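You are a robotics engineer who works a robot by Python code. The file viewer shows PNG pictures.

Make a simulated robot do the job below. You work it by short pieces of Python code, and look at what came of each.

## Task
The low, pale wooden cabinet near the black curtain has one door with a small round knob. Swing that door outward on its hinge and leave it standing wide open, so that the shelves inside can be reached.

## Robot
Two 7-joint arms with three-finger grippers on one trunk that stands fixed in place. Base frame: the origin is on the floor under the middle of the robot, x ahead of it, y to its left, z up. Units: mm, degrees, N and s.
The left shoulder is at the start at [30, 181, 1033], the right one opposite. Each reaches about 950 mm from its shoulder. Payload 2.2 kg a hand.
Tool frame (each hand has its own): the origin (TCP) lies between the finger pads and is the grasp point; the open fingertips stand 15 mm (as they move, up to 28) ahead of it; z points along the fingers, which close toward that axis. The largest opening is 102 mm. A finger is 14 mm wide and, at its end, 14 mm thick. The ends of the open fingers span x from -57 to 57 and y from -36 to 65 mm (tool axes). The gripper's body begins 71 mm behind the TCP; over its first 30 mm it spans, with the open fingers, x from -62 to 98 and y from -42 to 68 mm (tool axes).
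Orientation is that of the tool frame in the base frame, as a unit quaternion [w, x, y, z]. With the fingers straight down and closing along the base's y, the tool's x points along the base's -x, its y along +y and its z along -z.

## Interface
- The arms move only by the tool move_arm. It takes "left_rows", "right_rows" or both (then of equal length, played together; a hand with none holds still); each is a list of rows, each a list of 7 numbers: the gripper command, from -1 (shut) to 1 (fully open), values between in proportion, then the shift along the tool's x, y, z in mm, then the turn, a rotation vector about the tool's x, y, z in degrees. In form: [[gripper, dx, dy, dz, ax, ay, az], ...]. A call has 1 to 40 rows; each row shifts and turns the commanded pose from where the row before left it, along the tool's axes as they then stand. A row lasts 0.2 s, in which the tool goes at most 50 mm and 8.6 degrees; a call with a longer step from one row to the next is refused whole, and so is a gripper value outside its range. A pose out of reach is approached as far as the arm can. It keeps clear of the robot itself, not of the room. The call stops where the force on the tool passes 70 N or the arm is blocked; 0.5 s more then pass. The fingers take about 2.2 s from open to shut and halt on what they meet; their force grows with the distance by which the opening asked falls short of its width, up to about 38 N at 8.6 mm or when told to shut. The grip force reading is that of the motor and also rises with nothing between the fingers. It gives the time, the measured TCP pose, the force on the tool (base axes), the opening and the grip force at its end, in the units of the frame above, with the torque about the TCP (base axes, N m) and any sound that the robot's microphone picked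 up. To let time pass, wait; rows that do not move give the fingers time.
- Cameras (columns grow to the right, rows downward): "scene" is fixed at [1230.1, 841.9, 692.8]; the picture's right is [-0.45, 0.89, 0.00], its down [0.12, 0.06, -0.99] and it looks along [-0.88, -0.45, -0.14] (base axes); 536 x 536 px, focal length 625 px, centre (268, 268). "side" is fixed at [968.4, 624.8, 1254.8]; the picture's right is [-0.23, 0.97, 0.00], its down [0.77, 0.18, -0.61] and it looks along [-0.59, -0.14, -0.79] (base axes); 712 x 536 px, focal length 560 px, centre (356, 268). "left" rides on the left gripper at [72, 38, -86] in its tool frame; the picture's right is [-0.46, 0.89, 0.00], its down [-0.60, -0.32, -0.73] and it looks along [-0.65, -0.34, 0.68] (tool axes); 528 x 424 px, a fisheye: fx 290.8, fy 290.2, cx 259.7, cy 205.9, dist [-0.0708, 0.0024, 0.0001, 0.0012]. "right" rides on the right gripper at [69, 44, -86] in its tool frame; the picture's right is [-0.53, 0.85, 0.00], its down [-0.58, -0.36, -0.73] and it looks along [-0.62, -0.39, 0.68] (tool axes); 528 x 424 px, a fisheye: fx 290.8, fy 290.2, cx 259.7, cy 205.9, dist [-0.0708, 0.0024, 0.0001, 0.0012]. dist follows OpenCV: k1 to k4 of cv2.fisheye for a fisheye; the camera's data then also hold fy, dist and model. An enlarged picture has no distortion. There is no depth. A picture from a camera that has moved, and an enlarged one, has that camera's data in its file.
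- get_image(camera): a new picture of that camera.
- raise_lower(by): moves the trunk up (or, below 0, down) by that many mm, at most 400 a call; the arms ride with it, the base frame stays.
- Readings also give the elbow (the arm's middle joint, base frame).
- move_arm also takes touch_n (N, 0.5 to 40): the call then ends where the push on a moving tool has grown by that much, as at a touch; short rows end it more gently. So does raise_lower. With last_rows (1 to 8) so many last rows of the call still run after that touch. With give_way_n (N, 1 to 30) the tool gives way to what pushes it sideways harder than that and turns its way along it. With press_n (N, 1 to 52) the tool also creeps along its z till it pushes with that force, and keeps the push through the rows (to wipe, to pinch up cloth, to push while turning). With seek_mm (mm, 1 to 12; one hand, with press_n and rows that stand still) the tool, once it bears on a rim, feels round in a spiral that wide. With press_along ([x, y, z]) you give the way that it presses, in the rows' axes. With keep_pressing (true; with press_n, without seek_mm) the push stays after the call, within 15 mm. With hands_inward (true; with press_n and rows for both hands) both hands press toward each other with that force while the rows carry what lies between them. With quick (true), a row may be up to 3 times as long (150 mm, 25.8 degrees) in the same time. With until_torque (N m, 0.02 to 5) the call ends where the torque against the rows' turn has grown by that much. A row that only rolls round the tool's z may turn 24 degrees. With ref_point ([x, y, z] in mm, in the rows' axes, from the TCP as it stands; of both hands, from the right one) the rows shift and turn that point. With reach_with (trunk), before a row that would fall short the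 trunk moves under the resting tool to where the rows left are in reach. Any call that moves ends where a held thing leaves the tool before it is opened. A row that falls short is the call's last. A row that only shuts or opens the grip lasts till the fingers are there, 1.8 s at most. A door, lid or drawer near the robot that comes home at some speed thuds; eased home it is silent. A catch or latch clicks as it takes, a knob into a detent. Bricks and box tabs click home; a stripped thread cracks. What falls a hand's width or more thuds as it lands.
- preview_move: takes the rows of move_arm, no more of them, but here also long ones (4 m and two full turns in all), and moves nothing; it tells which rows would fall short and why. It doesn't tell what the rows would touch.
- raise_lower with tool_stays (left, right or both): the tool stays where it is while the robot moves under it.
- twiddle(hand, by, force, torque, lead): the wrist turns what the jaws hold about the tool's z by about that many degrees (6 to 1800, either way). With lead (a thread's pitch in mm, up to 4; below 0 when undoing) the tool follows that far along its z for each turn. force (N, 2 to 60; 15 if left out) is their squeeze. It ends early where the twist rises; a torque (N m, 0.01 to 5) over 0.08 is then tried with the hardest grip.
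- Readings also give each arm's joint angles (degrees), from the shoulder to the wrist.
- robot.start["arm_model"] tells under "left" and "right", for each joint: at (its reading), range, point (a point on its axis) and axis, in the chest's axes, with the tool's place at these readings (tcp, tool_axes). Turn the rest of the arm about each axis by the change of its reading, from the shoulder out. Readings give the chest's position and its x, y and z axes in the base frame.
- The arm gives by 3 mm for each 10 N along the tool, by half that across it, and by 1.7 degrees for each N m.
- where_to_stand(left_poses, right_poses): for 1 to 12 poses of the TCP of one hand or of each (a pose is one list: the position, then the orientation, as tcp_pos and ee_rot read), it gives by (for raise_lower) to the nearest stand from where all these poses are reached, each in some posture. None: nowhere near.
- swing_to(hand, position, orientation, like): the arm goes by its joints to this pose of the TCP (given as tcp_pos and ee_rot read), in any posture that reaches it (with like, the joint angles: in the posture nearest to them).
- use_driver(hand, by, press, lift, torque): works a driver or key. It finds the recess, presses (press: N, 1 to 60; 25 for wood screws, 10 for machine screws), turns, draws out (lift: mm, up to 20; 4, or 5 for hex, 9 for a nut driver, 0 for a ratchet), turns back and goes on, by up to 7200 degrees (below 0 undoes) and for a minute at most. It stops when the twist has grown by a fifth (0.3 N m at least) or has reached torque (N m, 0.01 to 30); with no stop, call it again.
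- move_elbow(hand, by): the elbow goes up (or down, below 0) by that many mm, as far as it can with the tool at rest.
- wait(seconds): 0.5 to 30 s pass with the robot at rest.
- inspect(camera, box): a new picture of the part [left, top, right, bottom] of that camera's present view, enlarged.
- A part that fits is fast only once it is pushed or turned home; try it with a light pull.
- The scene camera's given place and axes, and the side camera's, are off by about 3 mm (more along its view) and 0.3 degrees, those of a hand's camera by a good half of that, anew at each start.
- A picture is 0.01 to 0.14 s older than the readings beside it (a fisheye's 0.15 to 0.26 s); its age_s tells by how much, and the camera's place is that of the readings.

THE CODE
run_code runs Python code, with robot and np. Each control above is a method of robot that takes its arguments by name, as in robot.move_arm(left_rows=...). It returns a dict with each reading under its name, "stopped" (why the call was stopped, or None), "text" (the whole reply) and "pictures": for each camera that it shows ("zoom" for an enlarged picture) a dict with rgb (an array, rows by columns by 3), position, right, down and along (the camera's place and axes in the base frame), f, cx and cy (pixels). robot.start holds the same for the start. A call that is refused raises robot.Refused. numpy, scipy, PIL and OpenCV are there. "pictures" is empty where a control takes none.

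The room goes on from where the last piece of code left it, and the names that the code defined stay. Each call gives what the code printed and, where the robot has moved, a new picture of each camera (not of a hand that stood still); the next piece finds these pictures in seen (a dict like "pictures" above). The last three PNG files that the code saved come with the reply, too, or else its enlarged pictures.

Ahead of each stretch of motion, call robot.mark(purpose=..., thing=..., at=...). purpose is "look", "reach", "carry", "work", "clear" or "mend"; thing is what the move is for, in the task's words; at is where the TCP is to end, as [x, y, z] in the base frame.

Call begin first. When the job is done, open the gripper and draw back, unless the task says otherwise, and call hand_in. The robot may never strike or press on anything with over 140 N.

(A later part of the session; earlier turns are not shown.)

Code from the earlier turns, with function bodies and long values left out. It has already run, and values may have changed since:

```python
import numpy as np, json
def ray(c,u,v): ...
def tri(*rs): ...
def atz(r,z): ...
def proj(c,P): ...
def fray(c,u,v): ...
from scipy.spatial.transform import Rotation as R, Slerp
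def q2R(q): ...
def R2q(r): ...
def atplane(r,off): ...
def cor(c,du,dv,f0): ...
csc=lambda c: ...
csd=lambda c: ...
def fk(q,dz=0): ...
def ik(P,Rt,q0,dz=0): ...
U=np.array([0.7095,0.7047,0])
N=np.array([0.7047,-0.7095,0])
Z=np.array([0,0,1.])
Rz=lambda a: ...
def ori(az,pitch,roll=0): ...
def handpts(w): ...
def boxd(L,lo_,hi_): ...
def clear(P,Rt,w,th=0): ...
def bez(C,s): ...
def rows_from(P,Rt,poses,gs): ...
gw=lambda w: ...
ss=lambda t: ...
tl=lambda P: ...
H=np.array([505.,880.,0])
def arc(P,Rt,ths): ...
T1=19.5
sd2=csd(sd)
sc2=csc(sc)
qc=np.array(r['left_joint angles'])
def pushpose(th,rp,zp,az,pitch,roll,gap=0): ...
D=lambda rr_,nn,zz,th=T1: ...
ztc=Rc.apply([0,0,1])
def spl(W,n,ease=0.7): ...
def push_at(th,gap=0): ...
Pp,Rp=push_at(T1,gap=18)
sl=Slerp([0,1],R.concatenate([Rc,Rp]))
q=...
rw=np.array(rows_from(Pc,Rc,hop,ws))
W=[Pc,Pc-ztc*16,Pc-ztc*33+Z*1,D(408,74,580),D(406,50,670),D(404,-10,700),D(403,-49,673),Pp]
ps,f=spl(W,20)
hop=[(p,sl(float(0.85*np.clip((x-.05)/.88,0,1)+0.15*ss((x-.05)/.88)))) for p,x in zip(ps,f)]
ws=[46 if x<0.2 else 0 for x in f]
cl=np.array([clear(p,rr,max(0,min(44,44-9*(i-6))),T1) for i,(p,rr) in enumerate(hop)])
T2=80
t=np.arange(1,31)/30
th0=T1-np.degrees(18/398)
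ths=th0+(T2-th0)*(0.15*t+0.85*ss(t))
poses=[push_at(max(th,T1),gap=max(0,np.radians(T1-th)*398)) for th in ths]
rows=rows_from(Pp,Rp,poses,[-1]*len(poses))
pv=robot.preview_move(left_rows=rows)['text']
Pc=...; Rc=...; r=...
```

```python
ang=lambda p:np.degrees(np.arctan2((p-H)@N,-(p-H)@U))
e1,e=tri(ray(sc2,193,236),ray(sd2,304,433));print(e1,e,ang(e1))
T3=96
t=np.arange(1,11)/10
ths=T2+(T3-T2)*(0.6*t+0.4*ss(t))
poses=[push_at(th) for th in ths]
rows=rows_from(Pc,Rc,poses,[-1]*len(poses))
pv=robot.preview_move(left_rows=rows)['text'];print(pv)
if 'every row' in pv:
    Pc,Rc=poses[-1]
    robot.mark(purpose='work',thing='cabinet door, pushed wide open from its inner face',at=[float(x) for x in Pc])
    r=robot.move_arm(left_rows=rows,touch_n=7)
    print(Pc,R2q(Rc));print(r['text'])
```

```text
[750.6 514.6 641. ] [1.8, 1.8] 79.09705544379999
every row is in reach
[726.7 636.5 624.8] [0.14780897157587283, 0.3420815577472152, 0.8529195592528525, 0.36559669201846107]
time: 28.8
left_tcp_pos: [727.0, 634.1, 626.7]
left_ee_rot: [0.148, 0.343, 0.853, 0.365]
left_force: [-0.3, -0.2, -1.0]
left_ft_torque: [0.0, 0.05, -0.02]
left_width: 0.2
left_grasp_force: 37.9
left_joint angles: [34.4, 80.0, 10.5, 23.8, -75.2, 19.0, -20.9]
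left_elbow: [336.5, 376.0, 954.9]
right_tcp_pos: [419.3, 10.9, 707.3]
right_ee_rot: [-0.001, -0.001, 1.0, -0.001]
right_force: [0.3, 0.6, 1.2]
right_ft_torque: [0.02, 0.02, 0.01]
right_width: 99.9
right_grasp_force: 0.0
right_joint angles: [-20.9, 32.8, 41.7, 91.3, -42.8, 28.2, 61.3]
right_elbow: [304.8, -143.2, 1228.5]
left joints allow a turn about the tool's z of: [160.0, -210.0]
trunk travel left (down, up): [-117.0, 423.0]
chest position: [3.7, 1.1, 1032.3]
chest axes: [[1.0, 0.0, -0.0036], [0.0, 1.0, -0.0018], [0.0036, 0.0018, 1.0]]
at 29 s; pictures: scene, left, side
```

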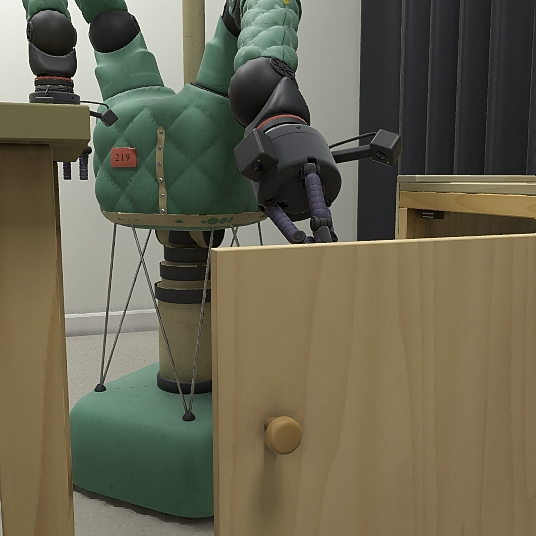

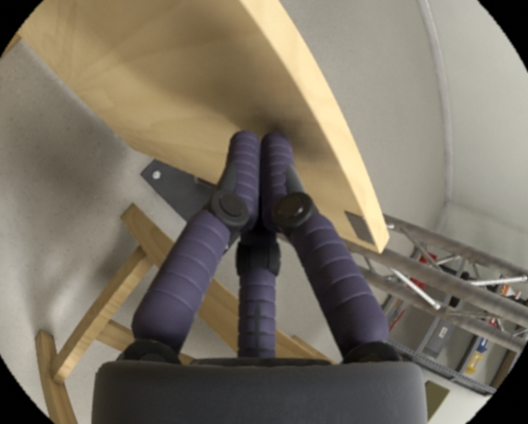

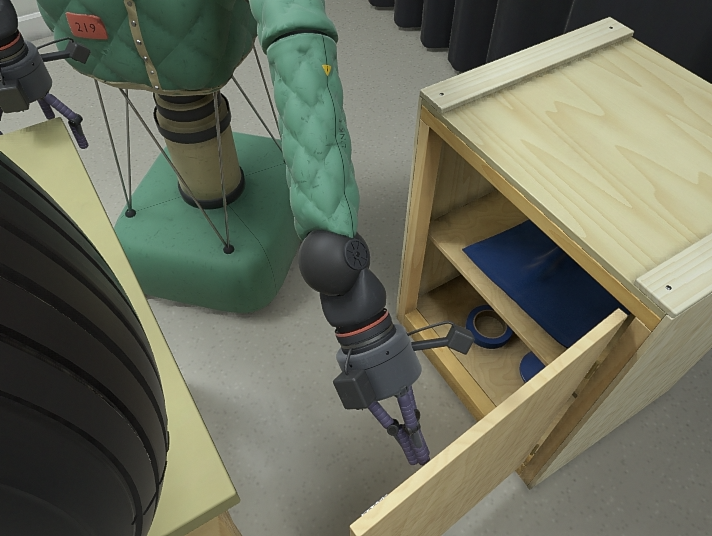

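```python
e1,e=tri(ray(sc2,216,250),ray(sd2,360,535));print(e1,e,ang(e1))
ztc=Rc.apply([0,0,1])
Pe=np.array([530.,480.,775.])
t=np.arange(1,14)/13
poses=[(bez([Pc,Pc-ztc*90,Pe],0.3*x+0.7*ss(x)),Rc) for x in t]
rows=rows_from(Pc,Rc,poses,[-1]*2+[1]*11)
print(np.array([clear(p,rr,min(100,max(0,10*(i-1))),95) for i,(p,rr) in enumerate(poses)]).T)
pv=robot.preview_move(left_rows=rows)['text'];print(pv)
if 'every row' in pv:
    robot.mark(purpose='clear',thing='cabinet door',at=[float(x) for x in Pe])
    r=robot.move_arm(left_rows=rows)
    print(r['text'])
```

```text
[840.4 598.2 641.4] [0.5, 0.5] 95.16031198241583
[[229.9 230.6 231.6 232.8 234.4 236.4 238.9 241.9 245.3 248.9 250.7 245.9
  245.7]
 [ -2.8   5.2  13.5  27.6  49.3  75.4 106.7 139.8 173.2 205.1 233.6 256.6
  270.2]
 [  0.    0.    0.    0.    0.    0.    0.    0.    0.    0.    0.    0.
    0. ]
 [106.2 115.  125.5 140.7 160.7 184.9 214.9 247.2 280.4 312.6 341.7 365.3
  379.2]
 [121.5 121.6 121.9 122.8 124.2 126.4 129.3 132.7 136.5 140.5 144.2 143.6
  145.6]]
every row is in reach
time: 32.7
left_tcp_pos: [531.9, 477.7, 776.4]
left_ee_rot: [0.148, 0.344, 0.853, 0.364]
left_force: [-0.7, -0.4, -0.2]
left_ft_torque: [-0.01, 0.02, -0.01]
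left_width: 99.9
left_grasp_force: 0.0
left_joint angles: [27.4, -8.5, 84.8, 59.5, -119.3, 28.2, 31.0]
left_elbow: [176.2, 317.7, 1187.6]
right_tcp_pos: [419.3, 10.9, 707.3]
right_ee_rot: [-0.001, -0.001, 1.0, -0.001]
right_force: [0.5, -0.8, 0.5]
right_ft_torque: [0.01, 0.03, -0.03]
right_width: 99.9
right_grasp_force: 0.2
right_joint angles: [-20.9, 33.0, 41.7, 91.2, -42.7, 28.3, 61.2]
right_elbow: [304.8, -143.2, 1228.5]
left joints allow a turn about the tool's z of: [220.0, -150.0]
trunk travel left (down, up): [-117.0, 423.0]
chest position: [3.6, 1.7, 1031.8]
chest axes: [[1.0, 0.0, -0.0028], [0.0, 1.0, -0.0013], [0.0028, 0.0013, 1.0]]
at 33 s; pictures: scene, left, side
```

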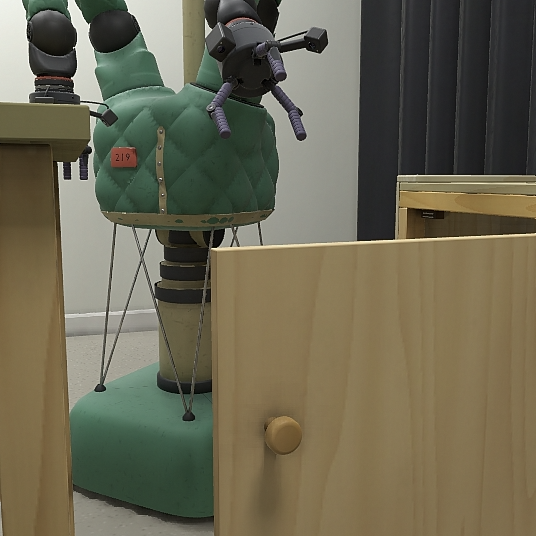

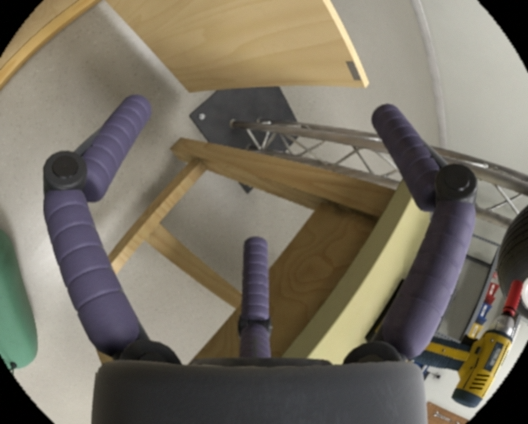

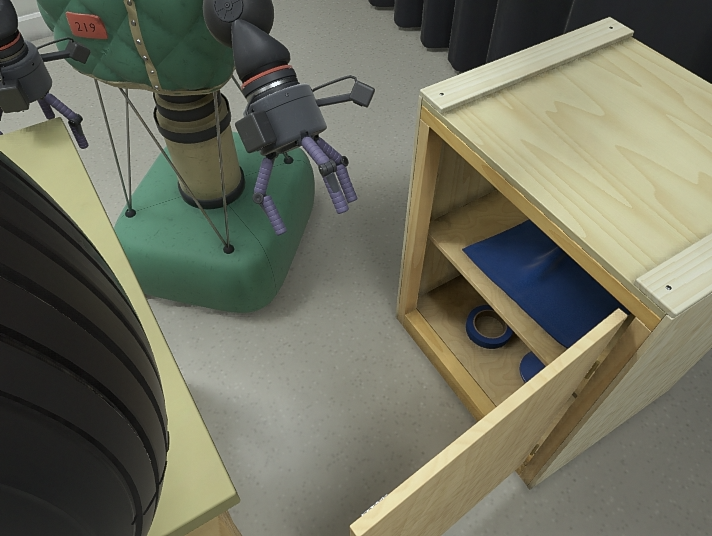

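Request:
hand_in()

```text
Handed in.
```

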